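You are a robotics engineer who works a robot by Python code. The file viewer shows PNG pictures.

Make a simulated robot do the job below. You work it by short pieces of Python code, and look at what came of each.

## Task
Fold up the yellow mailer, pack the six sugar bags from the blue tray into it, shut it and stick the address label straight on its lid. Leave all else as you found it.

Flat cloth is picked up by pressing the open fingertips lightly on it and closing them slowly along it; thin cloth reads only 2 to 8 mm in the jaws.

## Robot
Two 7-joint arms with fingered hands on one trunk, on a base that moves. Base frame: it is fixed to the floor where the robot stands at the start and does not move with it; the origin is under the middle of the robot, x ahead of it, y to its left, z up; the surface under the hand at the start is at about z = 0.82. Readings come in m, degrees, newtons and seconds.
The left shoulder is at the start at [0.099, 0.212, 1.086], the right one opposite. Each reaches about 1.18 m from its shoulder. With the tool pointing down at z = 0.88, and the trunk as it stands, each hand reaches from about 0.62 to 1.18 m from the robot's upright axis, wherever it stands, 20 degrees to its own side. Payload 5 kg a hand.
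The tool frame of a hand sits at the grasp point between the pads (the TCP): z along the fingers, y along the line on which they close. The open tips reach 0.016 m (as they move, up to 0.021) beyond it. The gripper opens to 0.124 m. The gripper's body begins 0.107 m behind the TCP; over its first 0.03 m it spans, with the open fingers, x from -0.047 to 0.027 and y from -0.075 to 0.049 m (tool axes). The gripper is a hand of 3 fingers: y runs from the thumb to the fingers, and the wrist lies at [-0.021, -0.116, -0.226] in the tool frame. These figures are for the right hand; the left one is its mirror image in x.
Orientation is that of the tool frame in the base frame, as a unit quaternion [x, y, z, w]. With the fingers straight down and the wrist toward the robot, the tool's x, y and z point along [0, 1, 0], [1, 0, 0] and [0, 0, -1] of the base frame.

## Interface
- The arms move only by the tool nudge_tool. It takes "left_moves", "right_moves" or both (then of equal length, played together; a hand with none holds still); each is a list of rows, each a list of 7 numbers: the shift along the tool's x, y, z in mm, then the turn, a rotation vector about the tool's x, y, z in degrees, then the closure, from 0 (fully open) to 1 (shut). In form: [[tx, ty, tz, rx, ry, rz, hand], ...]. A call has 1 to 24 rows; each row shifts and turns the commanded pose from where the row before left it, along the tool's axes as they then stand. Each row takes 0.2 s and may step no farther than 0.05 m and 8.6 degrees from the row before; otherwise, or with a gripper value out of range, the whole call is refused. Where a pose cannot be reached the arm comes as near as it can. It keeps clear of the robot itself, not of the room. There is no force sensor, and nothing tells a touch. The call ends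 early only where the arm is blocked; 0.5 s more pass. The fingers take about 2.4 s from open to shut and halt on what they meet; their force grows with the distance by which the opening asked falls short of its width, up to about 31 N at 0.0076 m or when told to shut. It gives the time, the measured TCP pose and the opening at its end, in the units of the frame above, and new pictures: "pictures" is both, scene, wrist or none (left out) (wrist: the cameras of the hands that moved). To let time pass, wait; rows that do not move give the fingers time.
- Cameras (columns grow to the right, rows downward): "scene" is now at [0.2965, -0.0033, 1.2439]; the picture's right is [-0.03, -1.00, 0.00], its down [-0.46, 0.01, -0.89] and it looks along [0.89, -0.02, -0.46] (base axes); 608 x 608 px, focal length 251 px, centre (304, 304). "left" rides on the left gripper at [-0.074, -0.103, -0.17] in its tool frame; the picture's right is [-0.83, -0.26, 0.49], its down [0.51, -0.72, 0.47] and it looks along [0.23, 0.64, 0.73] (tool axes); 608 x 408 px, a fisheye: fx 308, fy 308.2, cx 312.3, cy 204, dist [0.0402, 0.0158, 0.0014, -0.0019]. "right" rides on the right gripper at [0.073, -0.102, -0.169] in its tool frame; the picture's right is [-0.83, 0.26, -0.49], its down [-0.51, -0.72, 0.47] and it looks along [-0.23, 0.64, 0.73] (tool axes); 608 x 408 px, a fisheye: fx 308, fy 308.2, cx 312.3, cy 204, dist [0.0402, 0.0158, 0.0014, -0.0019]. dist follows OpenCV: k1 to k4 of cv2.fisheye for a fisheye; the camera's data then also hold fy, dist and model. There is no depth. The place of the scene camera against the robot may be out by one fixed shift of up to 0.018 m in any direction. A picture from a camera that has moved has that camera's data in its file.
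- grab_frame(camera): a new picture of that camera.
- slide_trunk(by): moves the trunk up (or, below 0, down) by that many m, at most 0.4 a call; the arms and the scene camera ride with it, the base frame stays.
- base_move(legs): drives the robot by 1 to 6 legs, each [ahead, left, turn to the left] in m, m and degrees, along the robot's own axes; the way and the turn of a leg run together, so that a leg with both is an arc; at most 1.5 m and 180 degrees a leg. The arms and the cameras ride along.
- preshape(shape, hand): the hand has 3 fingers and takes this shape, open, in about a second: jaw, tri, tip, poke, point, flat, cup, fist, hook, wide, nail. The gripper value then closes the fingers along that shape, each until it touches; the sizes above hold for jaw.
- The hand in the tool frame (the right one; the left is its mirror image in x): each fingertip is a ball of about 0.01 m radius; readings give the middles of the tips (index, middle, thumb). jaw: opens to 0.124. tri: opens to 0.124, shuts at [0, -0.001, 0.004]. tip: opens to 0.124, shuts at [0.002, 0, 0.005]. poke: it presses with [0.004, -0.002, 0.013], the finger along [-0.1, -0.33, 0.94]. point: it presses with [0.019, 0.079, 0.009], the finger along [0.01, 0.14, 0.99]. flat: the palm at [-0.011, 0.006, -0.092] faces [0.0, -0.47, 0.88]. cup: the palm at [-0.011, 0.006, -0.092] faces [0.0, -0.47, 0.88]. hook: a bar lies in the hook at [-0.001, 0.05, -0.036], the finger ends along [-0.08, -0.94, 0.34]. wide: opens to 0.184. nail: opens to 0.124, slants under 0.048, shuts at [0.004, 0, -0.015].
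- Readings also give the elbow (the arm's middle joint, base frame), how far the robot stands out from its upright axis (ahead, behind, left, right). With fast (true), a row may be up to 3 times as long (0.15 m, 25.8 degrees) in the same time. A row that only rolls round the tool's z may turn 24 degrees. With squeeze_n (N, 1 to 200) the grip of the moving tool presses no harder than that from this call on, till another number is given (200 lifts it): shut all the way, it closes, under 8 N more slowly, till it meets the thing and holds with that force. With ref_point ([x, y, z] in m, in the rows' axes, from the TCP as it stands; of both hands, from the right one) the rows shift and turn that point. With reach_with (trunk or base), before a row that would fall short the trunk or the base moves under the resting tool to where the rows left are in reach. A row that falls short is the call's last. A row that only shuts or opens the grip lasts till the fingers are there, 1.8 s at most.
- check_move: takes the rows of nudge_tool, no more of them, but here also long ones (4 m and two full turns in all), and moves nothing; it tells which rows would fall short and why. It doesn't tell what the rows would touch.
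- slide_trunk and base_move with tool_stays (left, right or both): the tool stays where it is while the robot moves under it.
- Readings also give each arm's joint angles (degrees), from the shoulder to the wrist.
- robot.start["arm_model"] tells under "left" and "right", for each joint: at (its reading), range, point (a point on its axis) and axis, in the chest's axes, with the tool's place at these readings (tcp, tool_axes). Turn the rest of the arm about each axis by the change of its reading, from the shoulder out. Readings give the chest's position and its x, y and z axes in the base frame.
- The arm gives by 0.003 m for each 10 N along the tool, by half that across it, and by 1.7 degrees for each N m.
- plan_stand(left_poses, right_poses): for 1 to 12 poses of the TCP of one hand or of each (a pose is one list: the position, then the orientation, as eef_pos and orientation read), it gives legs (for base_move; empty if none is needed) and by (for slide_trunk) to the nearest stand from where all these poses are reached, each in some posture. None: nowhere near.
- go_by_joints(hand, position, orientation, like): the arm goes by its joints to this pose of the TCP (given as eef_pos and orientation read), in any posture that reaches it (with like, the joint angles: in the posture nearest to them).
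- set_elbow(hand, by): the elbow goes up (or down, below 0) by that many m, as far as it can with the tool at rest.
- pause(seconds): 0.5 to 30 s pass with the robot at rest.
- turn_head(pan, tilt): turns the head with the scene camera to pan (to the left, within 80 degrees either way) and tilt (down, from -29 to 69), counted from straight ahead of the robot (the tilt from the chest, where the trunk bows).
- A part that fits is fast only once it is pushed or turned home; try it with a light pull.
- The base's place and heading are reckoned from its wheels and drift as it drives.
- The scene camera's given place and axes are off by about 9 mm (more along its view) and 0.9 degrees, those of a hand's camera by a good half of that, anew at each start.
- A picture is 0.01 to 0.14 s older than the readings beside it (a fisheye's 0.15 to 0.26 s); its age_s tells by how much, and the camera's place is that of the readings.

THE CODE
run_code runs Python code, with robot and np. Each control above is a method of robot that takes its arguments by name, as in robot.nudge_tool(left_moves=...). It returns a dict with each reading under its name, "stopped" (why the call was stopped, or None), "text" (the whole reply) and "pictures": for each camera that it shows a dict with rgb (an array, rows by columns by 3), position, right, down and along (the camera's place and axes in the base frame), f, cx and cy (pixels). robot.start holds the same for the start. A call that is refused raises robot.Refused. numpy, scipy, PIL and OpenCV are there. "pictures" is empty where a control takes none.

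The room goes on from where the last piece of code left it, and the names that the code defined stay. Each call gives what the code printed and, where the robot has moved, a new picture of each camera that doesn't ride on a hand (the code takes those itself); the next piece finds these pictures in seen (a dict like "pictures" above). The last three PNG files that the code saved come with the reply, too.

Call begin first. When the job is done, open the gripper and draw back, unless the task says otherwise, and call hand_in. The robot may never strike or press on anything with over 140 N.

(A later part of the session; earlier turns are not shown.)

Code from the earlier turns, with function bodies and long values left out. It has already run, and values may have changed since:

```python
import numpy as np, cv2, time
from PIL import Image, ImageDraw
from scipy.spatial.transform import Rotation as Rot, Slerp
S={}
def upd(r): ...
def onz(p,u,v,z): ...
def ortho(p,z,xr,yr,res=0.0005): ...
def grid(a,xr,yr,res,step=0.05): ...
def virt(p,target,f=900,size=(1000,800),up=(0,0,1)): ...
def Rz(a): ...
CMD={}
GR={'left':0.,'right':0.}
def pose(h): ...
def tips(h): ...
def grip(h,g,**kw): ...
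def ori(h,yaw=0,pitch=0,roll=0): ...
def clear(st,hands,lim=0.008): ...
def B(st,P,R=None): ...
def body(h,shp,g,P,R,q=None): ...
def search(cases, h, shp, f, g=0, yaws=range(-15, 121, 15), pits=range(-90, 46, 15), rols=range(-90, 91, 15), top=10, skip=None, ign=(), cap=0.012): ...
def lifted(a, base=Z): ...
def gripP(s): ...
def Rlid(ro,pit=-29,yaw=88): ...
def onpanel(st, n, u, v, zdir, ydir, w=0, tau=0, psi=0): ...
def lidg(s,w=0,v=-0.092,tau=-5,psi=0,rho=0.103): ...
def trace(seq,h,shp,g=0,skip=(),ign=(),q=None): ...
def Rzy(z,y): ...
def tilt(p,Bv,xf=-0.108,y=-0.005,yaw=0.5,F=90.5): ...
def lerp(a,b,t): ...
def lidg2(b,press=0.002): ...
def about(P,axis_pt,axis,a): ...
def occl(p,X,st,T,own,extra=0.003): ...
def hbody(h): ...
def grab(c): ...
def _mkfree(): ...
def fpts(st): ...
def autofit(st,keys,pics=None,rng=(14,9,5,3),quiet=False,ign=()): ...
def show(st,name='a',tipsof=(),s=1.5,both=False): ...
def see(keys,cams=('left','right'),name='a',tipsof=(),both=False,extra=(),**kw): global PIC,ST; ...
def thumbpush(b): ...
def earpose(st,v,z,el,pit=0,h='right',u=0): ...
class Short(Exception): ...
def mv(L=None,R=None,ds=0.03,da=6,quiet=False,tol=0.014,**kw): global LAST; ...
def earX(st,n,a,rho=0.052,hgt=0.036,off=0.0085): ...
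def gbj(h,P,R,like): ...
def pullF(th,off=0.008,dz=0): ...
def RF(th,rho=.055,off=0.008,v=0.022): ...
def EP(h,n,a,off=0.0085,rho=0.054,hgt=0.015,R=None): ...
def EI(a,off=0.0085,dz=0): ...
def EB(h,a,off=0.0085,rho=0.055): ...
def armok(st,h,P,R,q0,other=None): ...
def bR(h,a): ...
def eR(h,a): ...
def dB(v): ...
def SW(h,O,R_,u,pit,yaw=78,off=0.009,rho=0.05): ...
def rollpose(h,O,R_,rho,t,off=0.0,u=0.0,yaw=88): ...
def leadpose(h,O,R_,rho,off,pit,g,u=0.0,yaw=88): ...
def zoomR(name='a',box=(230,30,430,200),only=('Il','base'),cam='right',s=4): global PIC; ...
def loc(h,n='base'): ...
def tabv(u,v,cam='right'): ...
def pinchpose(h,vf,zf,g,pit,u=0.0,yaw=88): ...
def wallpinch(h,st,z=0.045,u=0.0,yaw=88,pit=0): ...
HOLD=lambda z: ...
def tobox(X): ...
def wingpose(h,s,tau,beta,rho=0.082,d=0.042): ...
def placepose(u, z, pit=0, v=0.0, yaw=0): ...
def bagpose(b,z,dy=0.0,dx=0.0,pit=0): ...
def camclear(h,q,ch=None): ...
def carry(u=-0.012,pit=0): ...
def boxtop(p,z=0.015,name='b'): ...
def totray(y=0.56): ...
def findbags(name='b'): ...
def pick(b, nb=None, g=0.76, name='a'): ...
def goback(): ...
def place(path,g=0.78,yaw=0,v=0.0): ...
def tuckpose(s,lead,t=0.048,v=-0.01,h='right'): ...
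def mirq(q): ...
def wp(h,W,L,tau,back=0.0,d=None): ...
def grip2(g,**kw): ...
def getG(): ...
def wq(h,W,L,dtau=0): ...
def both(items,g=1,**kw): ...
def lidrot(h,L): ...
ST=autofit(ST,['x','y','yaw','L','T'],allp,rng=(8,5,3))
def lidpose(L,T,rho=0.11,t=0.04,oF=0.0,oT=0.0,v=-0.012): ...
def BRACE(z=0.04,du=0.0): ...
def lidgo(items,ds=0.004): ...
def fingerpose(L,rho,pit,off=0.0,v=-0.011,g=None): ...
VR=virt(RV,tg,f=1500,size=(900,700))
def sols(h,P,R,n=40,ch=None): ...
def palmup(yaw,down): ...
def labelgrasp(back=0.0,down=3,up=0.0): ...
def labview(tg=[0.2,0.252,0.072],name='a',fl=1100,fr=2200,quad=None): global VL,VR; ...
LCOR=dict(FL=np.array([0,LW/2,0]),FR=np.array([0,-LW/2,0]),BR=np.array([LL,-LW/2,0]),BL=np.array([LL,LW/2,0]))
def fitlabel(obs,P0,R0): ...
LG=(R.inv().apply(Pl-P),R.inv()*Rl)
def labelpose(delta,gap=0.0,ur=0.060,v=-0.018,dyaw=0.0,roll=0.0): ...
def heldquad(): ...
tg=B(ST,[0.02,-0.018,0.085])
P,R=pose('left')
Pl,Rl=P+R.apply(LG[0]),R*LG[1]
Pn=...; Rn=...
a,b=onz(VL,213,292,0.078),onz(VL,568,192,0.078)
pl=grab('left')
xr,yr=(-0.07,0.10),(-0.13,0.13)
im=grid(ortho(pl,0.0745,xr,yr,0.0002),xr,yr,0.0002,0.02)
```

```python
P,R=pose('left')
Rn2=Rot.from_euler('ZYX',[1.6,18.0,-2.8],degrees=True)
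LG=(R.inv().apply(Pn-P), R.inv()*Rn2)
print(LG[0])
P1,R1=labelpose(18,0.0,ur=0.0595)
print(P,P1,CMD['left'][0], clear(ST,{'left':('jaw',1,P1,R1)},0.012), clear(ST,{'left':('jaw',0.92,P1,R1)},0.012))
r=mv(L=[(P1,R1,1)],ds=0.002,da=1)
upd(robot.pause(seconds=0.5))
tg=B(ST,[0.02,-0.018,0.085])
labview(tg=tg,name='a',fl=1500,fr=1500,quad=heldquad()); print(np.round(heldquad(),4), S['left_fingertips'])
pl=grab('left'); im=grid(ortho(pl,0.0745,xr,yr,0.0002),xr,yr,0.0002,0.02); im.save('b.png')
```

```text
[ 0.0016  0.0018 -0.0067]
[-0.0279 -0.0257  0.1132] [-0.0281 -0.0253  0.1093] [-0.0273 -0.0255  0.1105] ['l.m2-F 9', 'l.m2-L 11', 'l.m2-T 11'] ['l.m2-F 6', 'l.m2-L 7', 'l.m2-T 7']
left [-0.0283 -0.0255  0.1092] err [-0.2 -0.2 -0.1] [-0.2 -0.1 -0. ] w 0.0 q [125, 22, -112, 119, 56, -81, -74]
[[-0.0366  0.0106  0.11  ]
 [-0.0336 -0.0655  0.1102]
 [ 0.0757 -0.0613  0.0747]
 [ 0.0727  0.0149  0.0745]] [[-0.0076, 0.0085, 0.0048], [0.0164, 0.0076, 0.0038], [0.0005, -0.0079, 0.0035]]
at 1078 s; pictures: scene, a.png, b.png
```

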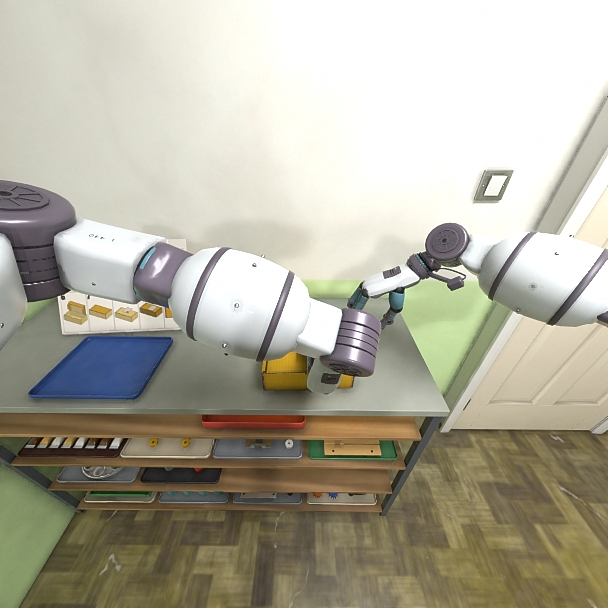

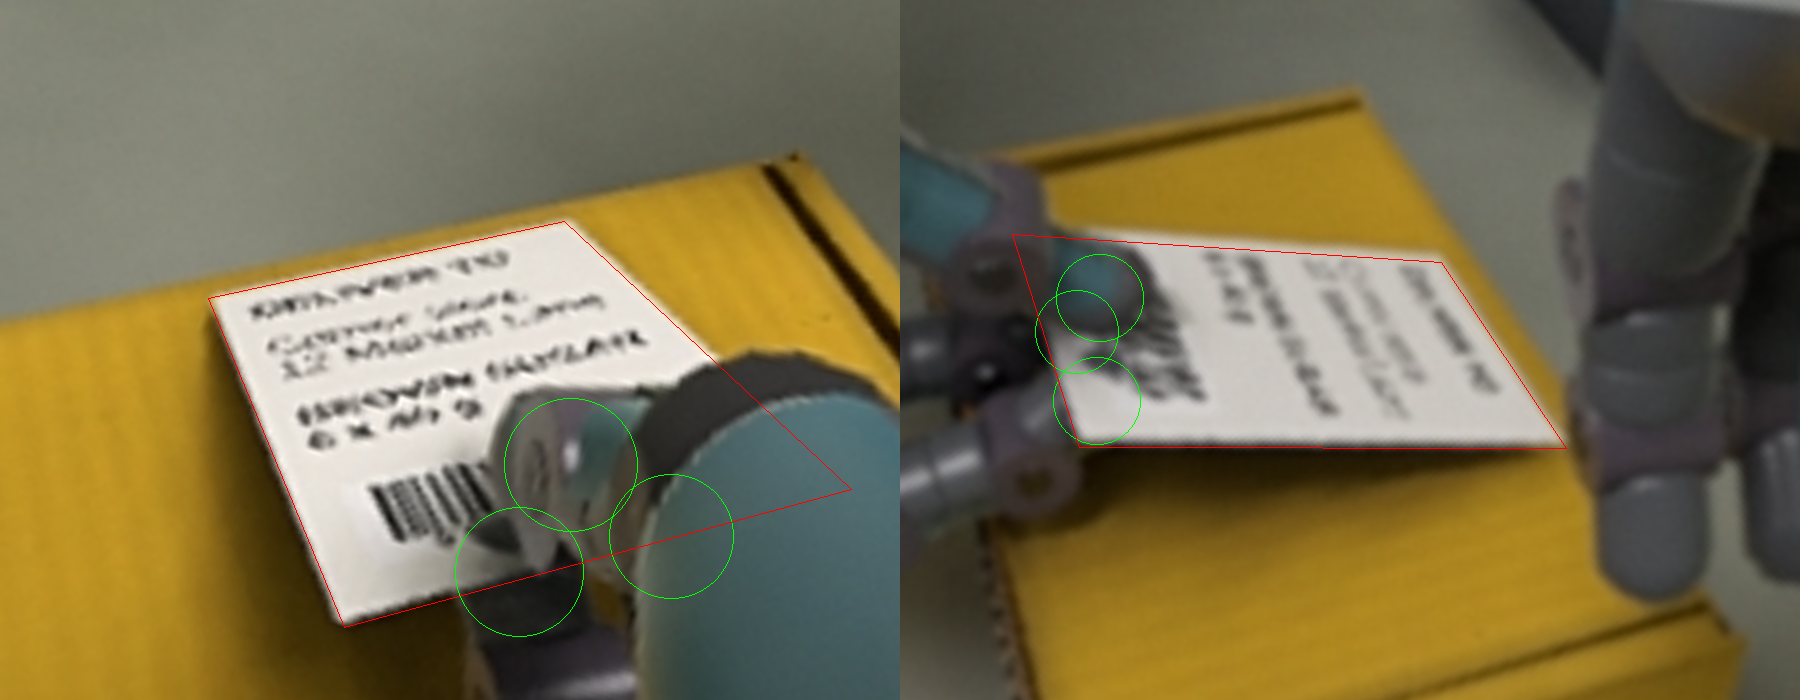

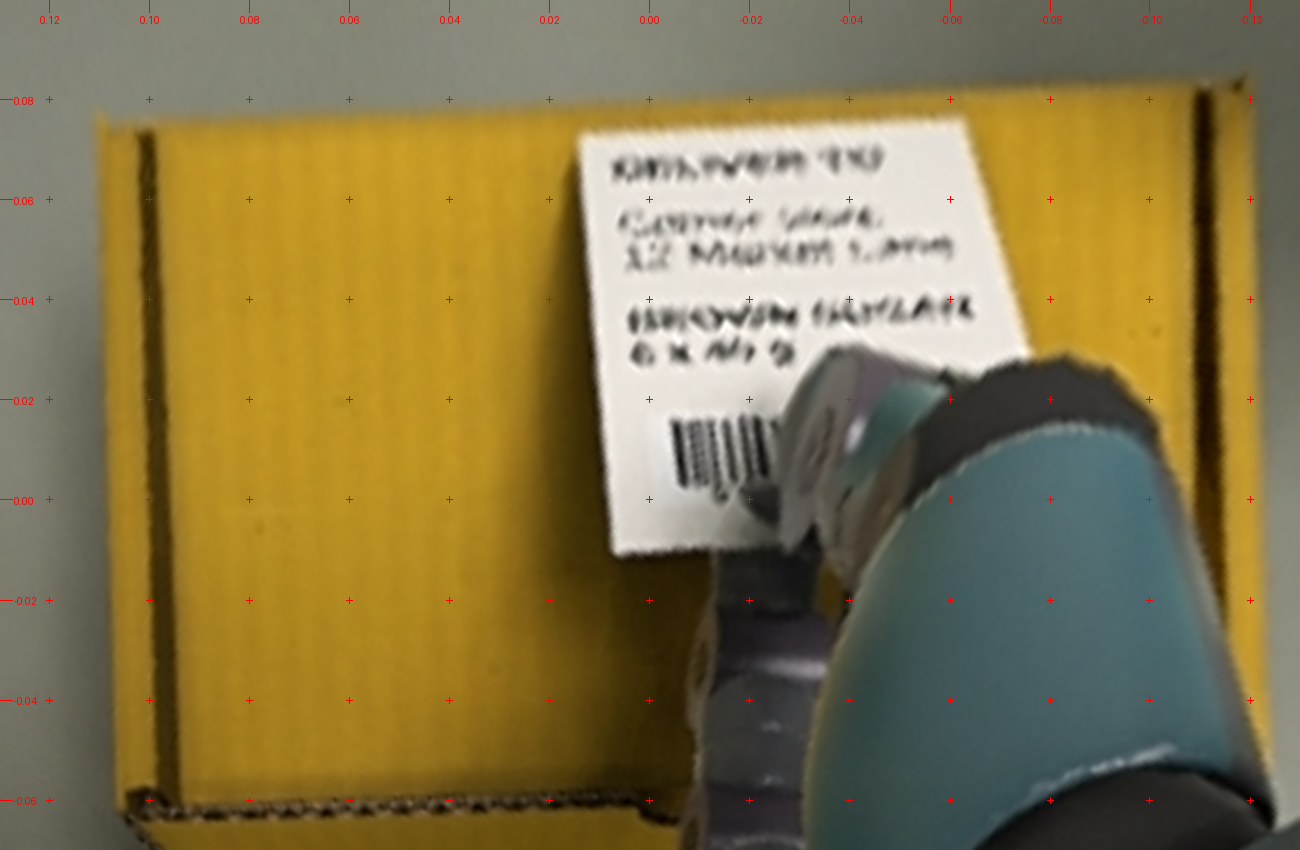

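```python
r=grip('left',0.95); upd(robot.pause(seconds=0.5))
print(pose('left')[0],S['left_fingertips'],S['left_width'])
labview(tg=tg,name='a',fl=1500,fr=1500,quad=heldquad())
pl=grab('left'); im=grid(ortho(pl,0.0745,xr,yr,0.0002),xr,yr,0.0002,0.02); im.save('b.png')
```

```text
[-0.0283 -0.0256  0.1093] [[-0.008, 0.0135, 0.0049], [0.0164, 0.0131, 0.004], [0.0001, -0.0135, 0.0043]] 0.0063
at 1081 s; pictures: scene, a.png, b.png
```

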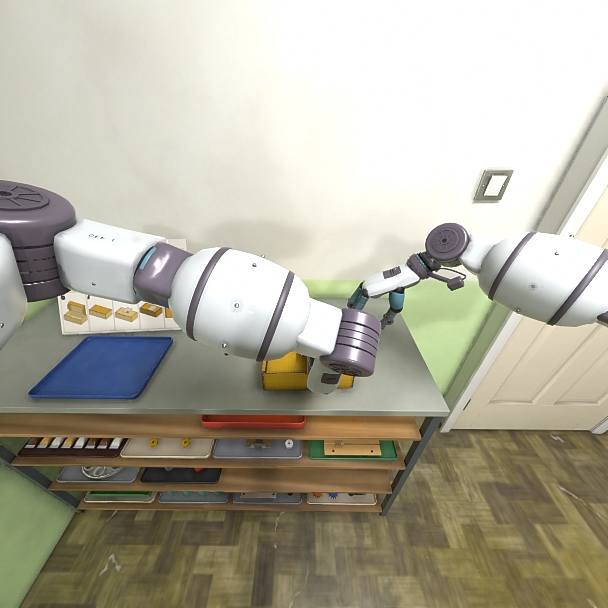

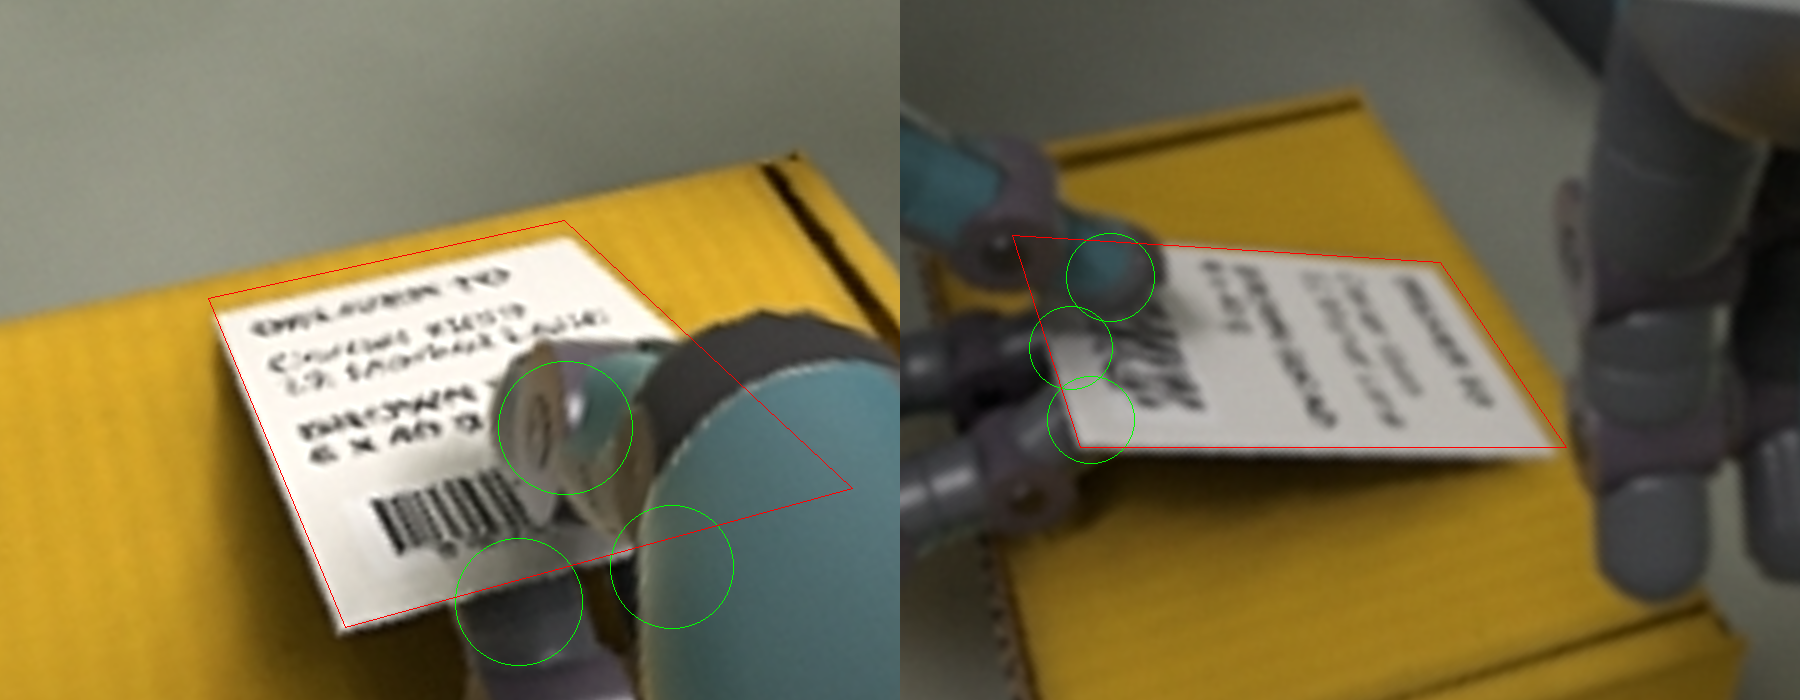

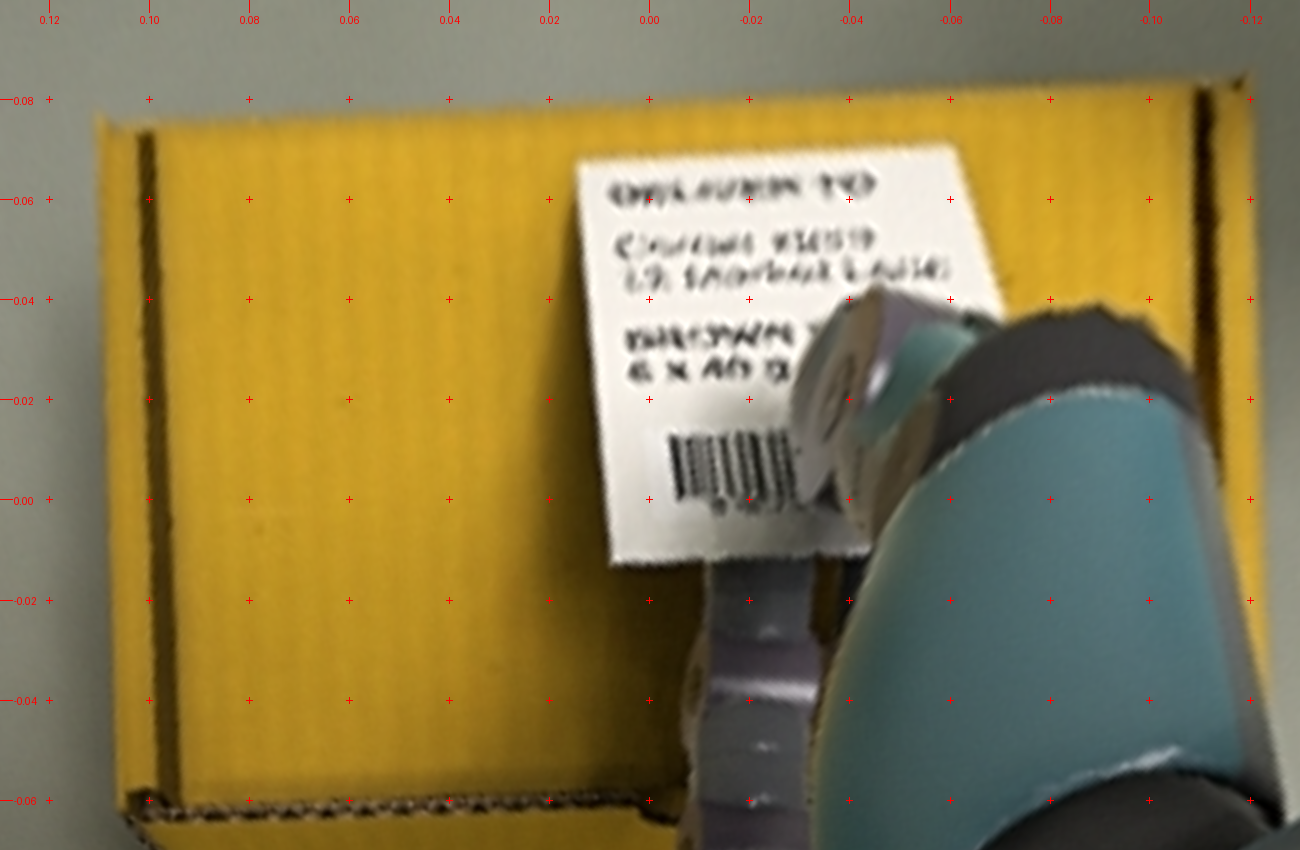

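```python
P,R=CMD['left'][0].copy(),CMD['left'][1]
PLAB=(P.copy(),R)
def labcheck(name='b',cam='left',z=0.0745):
    p=grab(cam); im=grid(ortho(p,z,(-0.07,0.10),(-0.13,0.13),0.0002),(-0.07,0.10),(-0.13,0.13),0.0002,0.02); im.save(name+'.png'); return p
r=mv(L=[(P+Rz(ST['yaw']).apply([-0.003,0,0]),R,0.95)],ds=0.001)
upd(robot.pause(seconds=0.5)); print(pose('left')[0])
labview(tg=tg,name='a',fl=1500,fr=1500); labcheck()
```

```text
left [-0.0317 -0.0262  0.1095] err [-0.6 -0.7  0.2] [-0.3 -0.1  0.1] w 0.0063 q [125, 22, -112, 119, 56, -81, -73]
[-0.0316 -0.0262  0.1095]
at 1082 s; pictures: scene, a.png, b.png
```

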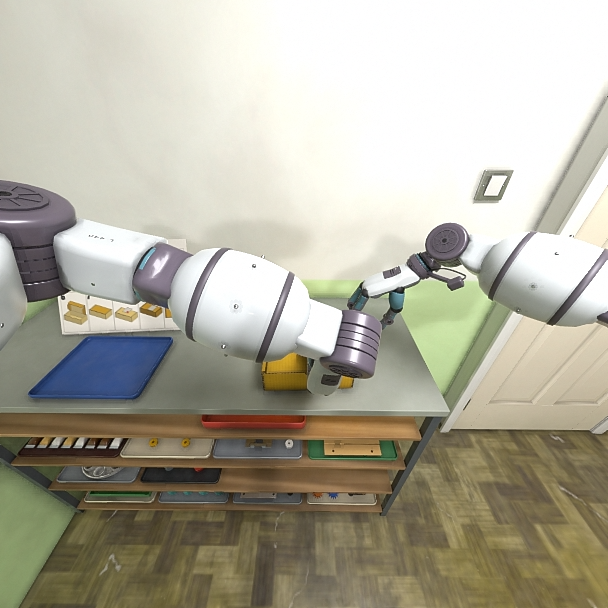

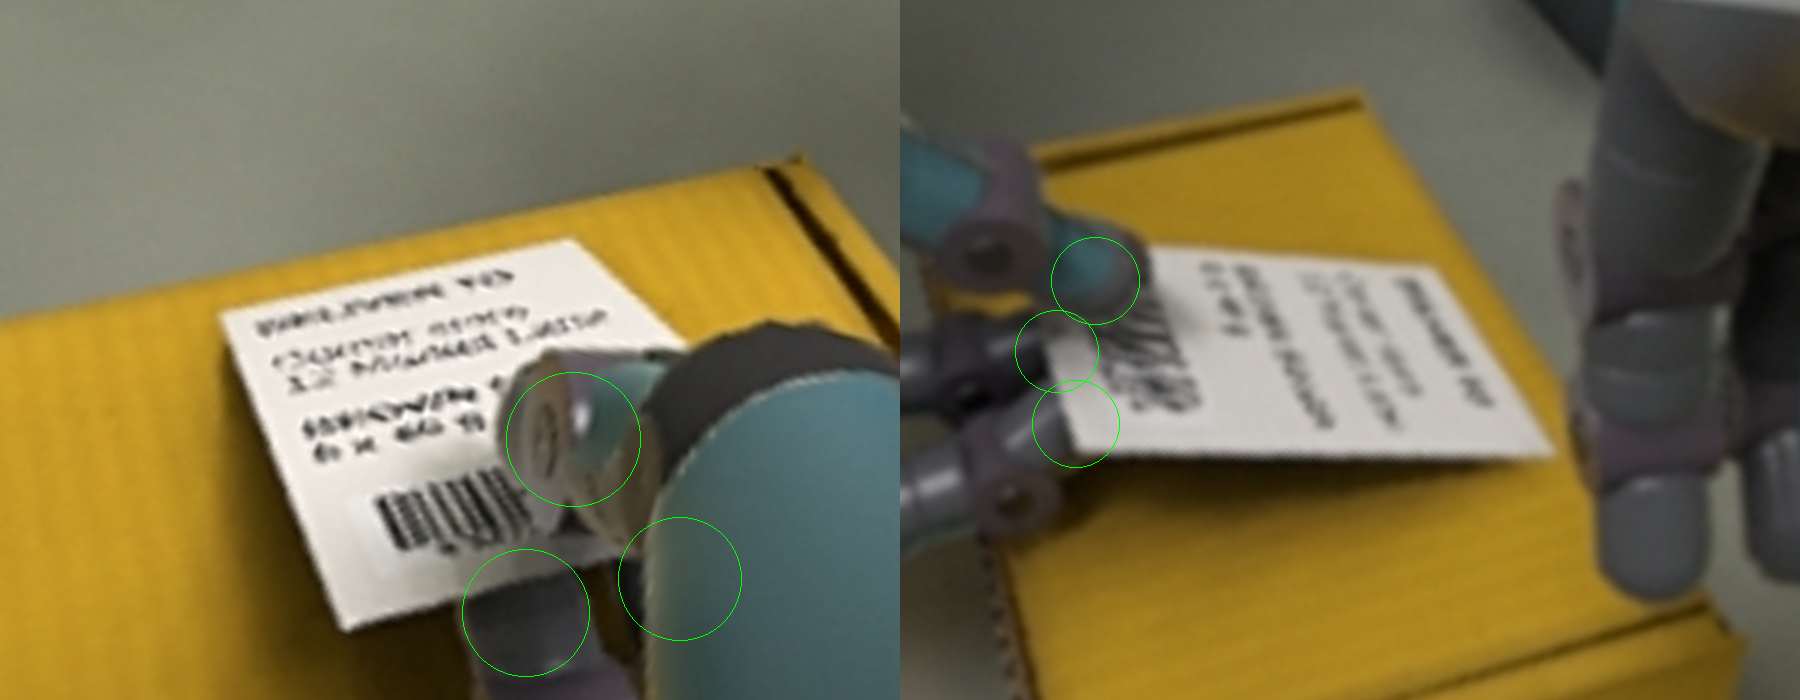

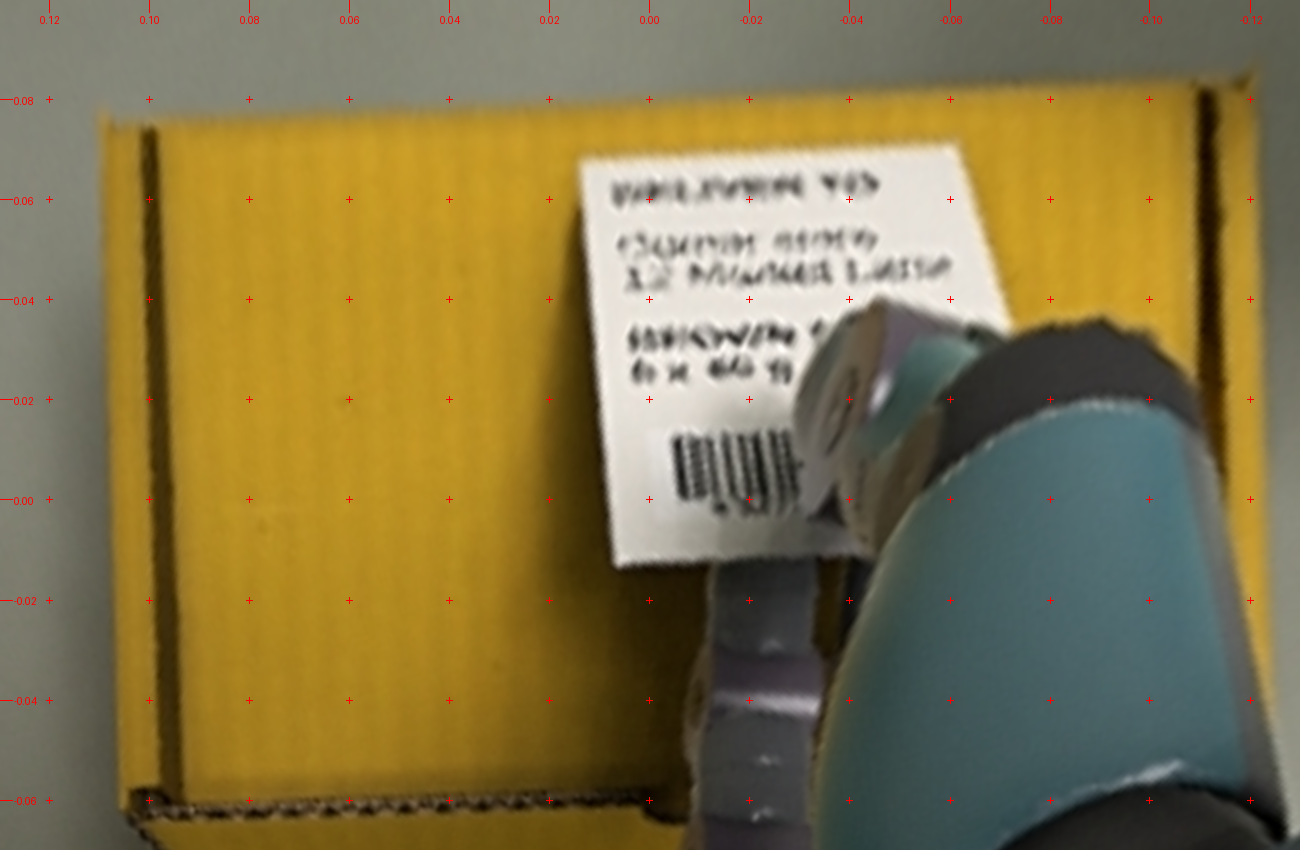

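```python
P,R=PLAB
r=mv(L=[(P+Rz(ST['yaw']).apply([-0.007,0,-0.001]),R,0.95)],ds=0.001)
upd(robot.pause(seconds=0.5)); print(pose('left')[0])
labview(tg=tg,name='a',fl=1500,fr=1500); _=labcheck()
```

```text
left [-0.0352 -0.0281  0.1088] err [-0.1 -2.5  0.5] [-0.2 -0.1 -0. ] w 0.0063 q [125, 22, -112, 120, 56, -81, -73]
[-0.0351 -0.0281  0.1089]
at 1084 s; pictures: scene, a.png, b.png
```

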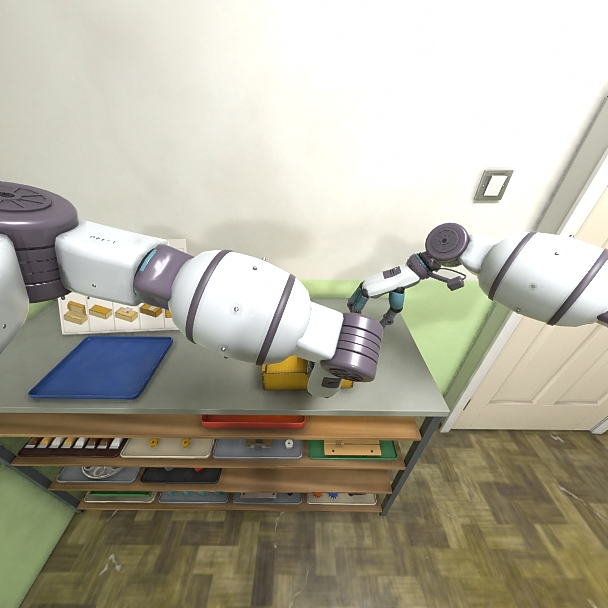

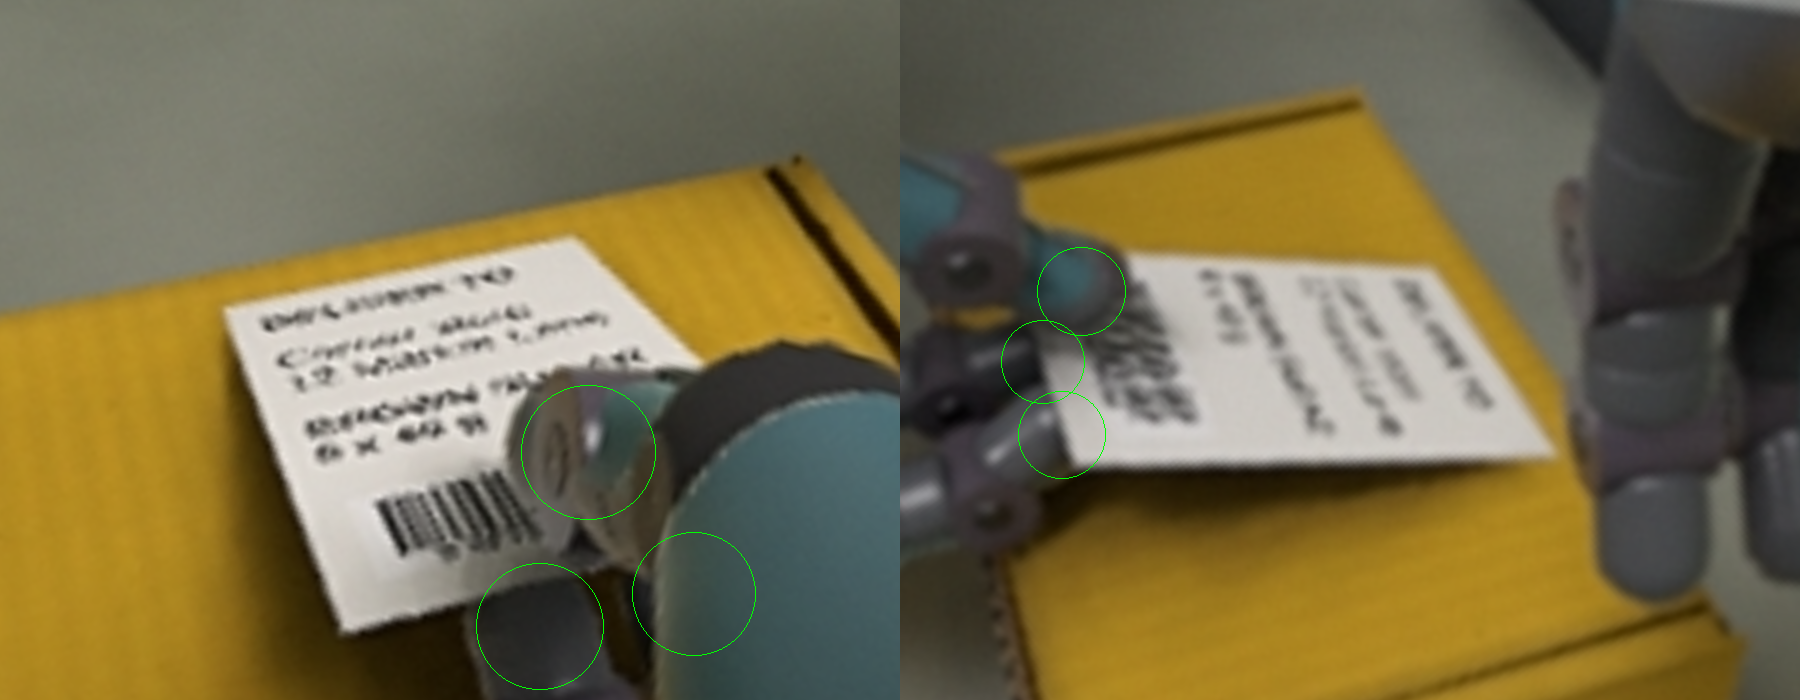

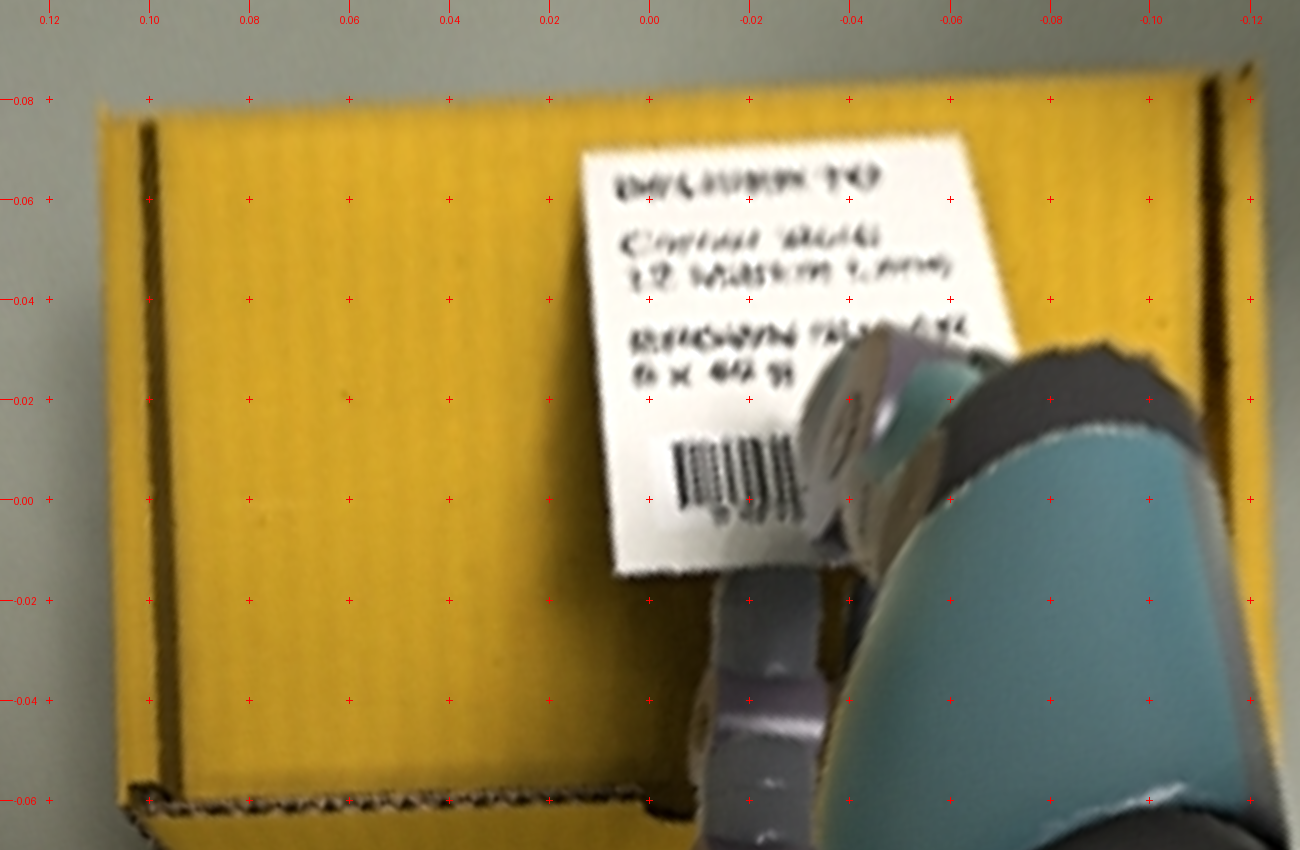

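```python
P,R=PLAB
W=[P+Rz(ST['yaw']).apply(d) for d in ([-0.012,0.001,-0.0025],[-0.018,0.001,-0.004],[-0.026,0.001,-0.004])]
for w in W: print(clear(ST,{'left':('jaw',0.95,w,R)},0.012))
r=mv(L=[(w,R,0.95) for w in W],ds=0.001)
upd(robot.pause(seconds=0.7)); print(pose('left')[0])
tg=B(ST,[0.0,-0.018,0.078])
labview(tg=tg,name='a',fl=1300,fr=1300); _=labcheck()
```

```text
['l.m2-F 7', 'l.m2-L 9', 'l.m2-T 9']
['l.m3-F 8', 'l.m3-L 9', 'l.m3-T 9']
['l.m3-F 10', 'l.m3-L 11', 'l.m3-T 11']
left [-0.0552 -0.0257  0.1061] err [-1.  -0.3  0.8] [-0.2 -0.1 -0. ] w 0.0063 q [124, 21, -112, 122, 55, -83, -71]
[-0.0551 -0.0257  0.1061]
at 1089 s; pictures: scene, a.png, b.png
```

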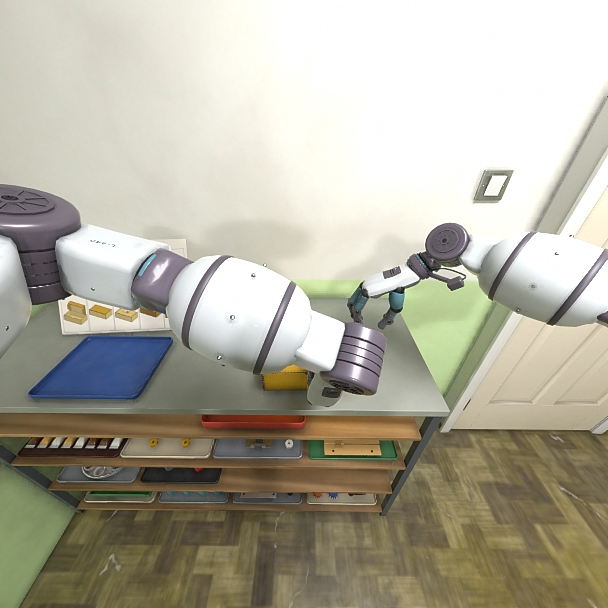

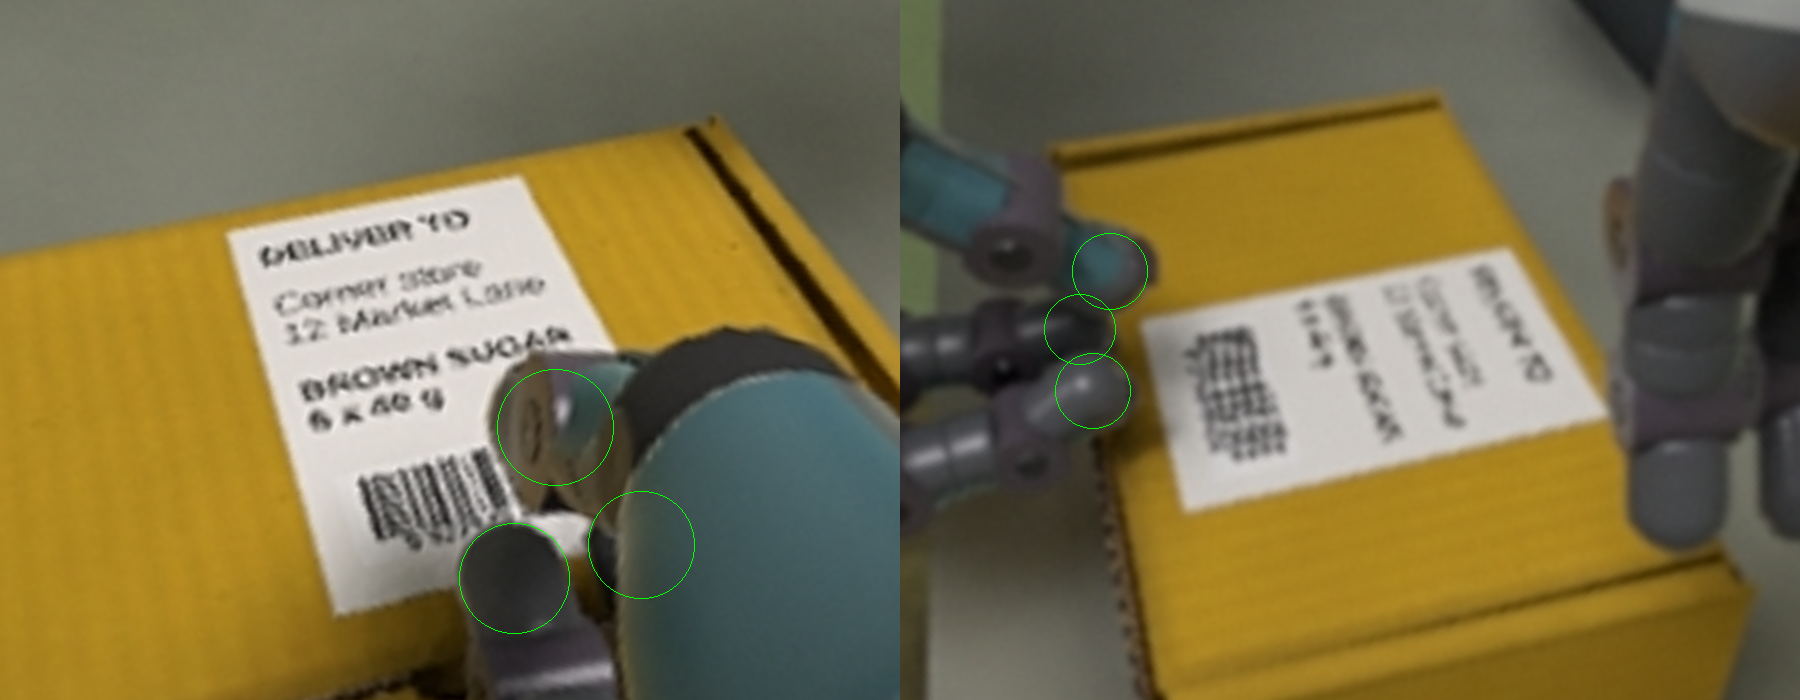

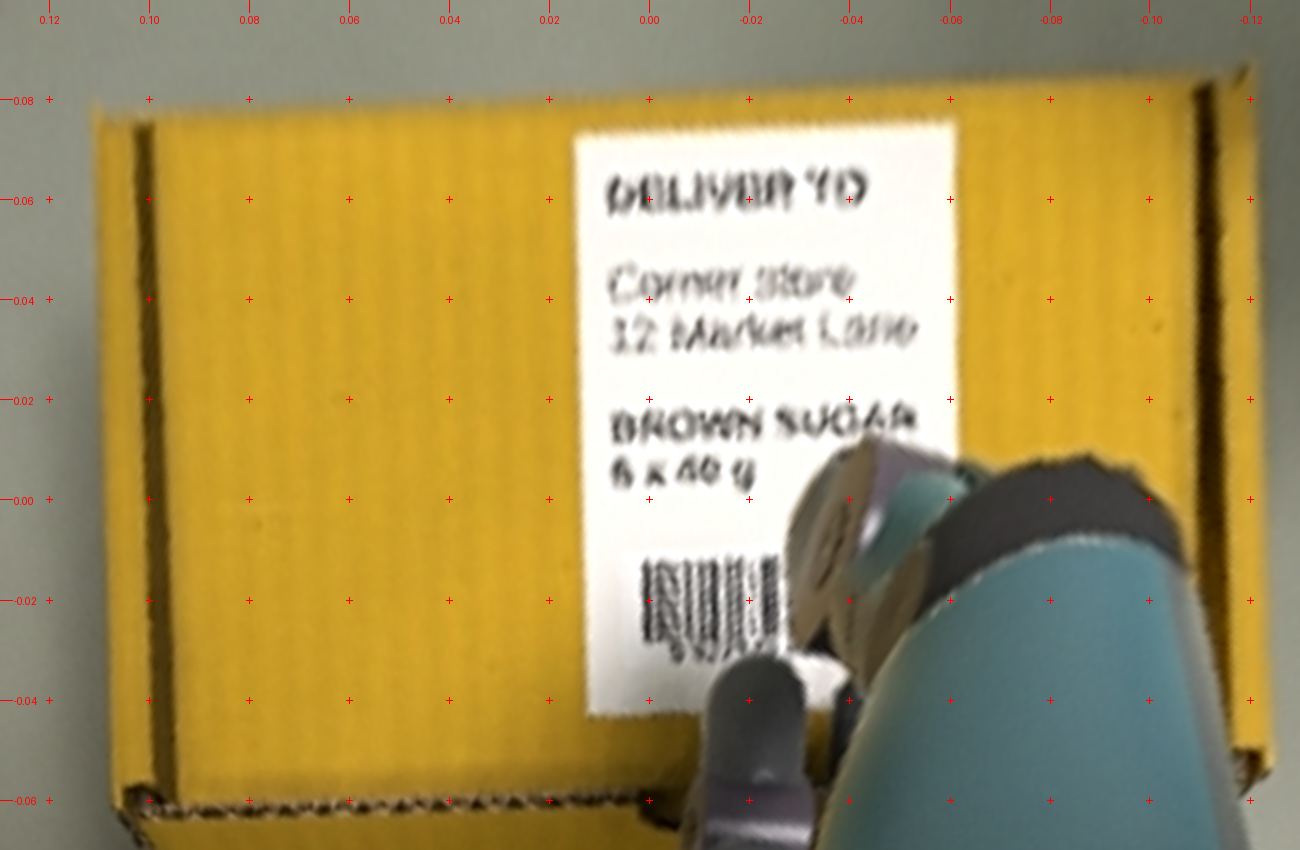

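```python
P,R=CMD['left'][0].copy(),CMD['left'][1]
r=mv(L=[(P+[-0.01,0,0.02],R,0.95),(P+[-0.01,0.0,0.07],R,0.95),(P+[0.02,0.10,0.09],Rz(-10)*R,0.9),(P+[0.04,0.19,0.09],Rz(-30)*R,0.8)],ds=0.015,da=4)
print(camclear('left',np.array(S['left_joint angles'])))
tg=B(ST,[0.0,-0.018,0.075])
labview(tg=tg,name='a',fl=900,fr=900)
ps=labcheck('b','scene')
```

```text
left [-0.0151  0.1638  0.1959] err [-0.9 -0.8  0.6] [-0.2  0.1  0. ] w 0.0239 q [136, 59, -114, 130, 65, -59, -129]
(np.float64(0.01479645111809569), np.float64(0.11011836587785706))
at 1094 s; pictures: scene, a.png, b.png
```

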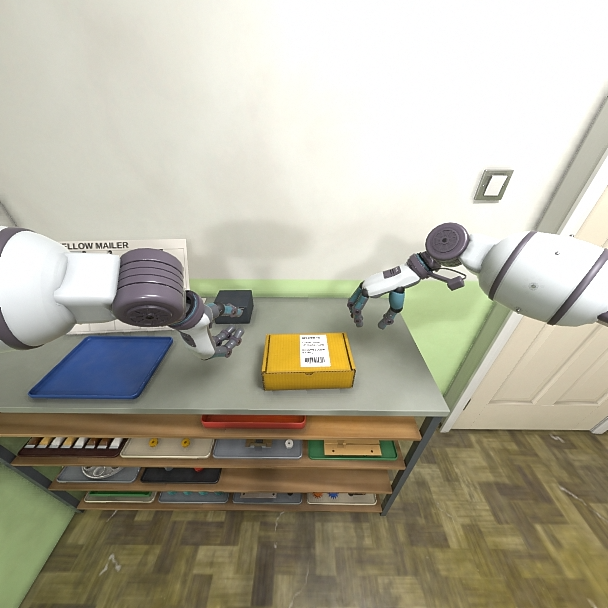

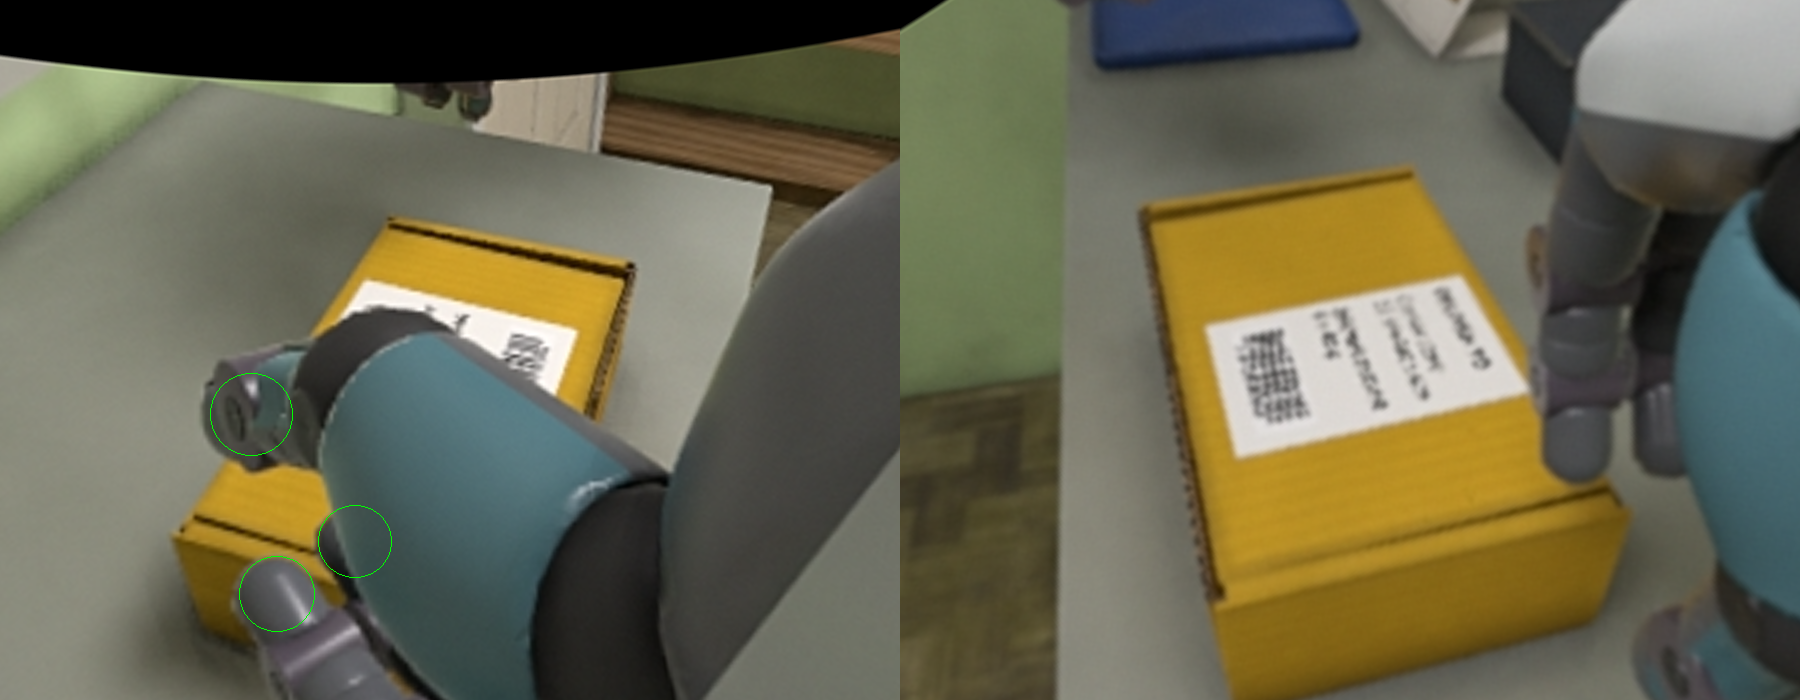

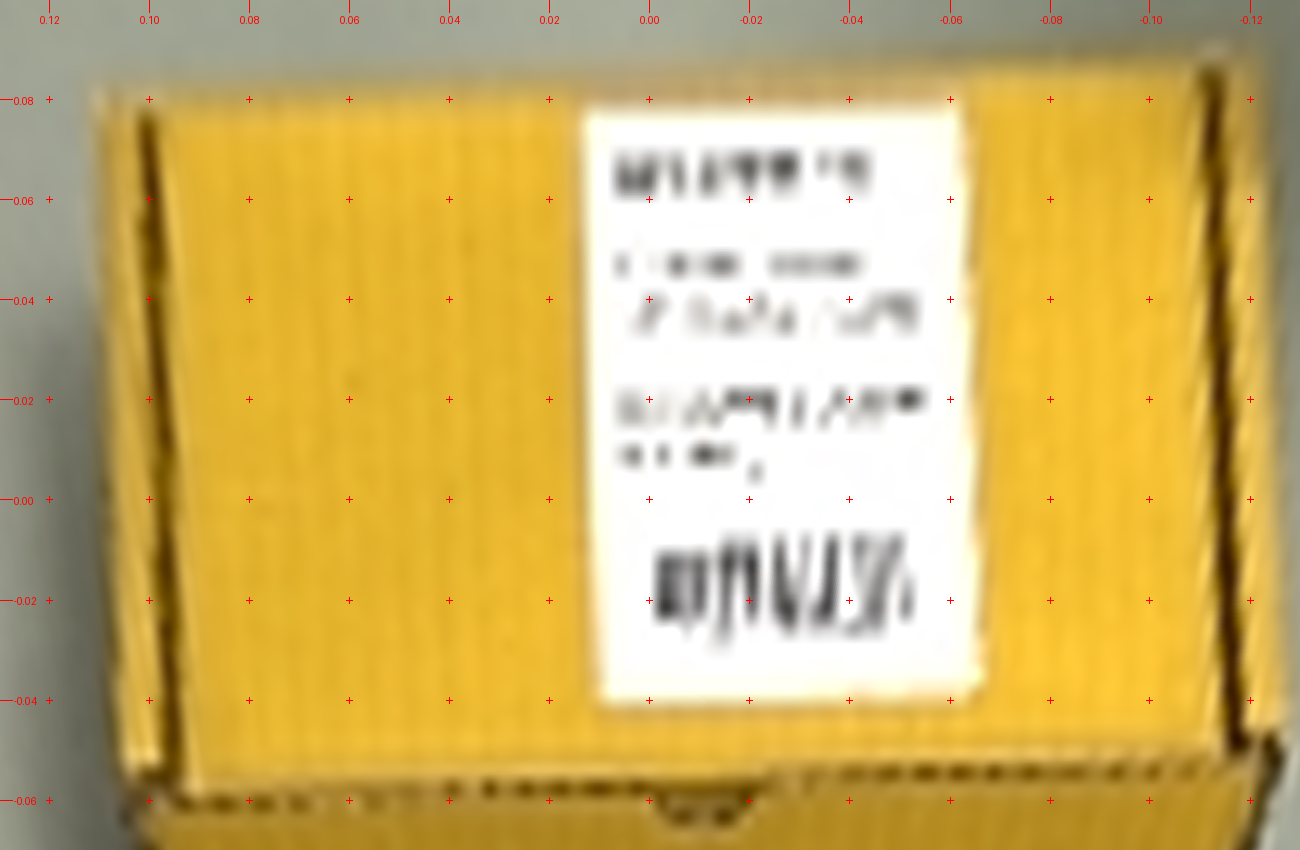

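```python
Rp=ori('right',85,-1.5)
def pressat(u,v,g,z0=0.0905,zmin=0.076,emax=0.003,hold=1.0,R=None):
    R=Rp if R is None else R
    P,Rw=B(ST,[u,v,0.105],R)
    mv(R=[(P,Rw,g)],ds=0.015,quiet=True); upd(robot.pause(seconds=0.5))
    P[2]=z0; mv(R=[(P.copy(),Rw,g)],ds=0.005,quiet=True)
    e0=pose('right')[0][2]-P[2]; log=[(round(P[2],4),round(e0*1000,1))]
    while P[2]>zmin:
        P[2]-=0.0015; mv(R=[(P.copy(),Rw,g)],ds=0.002,quiet=True); e=pose('right')[0][2]-P[2]; log.append((round(P[2],4),round(e*1000,1)))
        if e-min(max(e0,-0.001),0.001)>=emax: break
    upd(robot.pause(seconds=hold)); print(log); print('tips',loc('right').round(4).tolist(),tips('right')[:,2].round(4))
def liftoff(z=0.105):
    P,Rw=CMD['right'][0].copy(),CMD['right'][1]; P1=P.copy(); P1[2]=0.092; P[2]=z
    mv(R=[(P1,Rw,GR['right'])],ds=0.003,quiet=True); mv(R=[(P,Rw,GR['right'])],ds=0.008,quiet=True)
P,Rw=B(ST,[0.002,-0.018,0.14],Rp)
mv(R=[(P,Rw,0.9)],ds=0.02)
pressat(0.0,-0.018,0.9)
labview(tg=tg,name='a',fl=900,fr=900)
ps=grab('scene'); Image.fromarray(virt(ps,tg,f=1500,size=(900,700))['rgb']).save('b.png')
```

```text
right [ 0.0176 -0.0246  0.1404] err [0.7 0.6 0.4] [-0.1 -0.2 -0.1] w 0.0117 q [108, 38, -83, 94, 105, -60, -38]
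[(np.float64(0.0905), np.float64(-0.7)), (np.float64(0.089), np.float64(0.6)), (np.float64(0.0875), np.float64(-0.5)), (np.float64(0.086), np.float64(1.9)), (np.float64(0.0845), np.float64(3.3))]
tips [[-0.0063, -0.0022, 0.082], [0.0175, -0.0058, 0.0813], [-0.0006, -0.0356, 0.0829]] [0.083  0.0823 0.0839]
at 1101 s; pictures: scene, a.png, b.png
```

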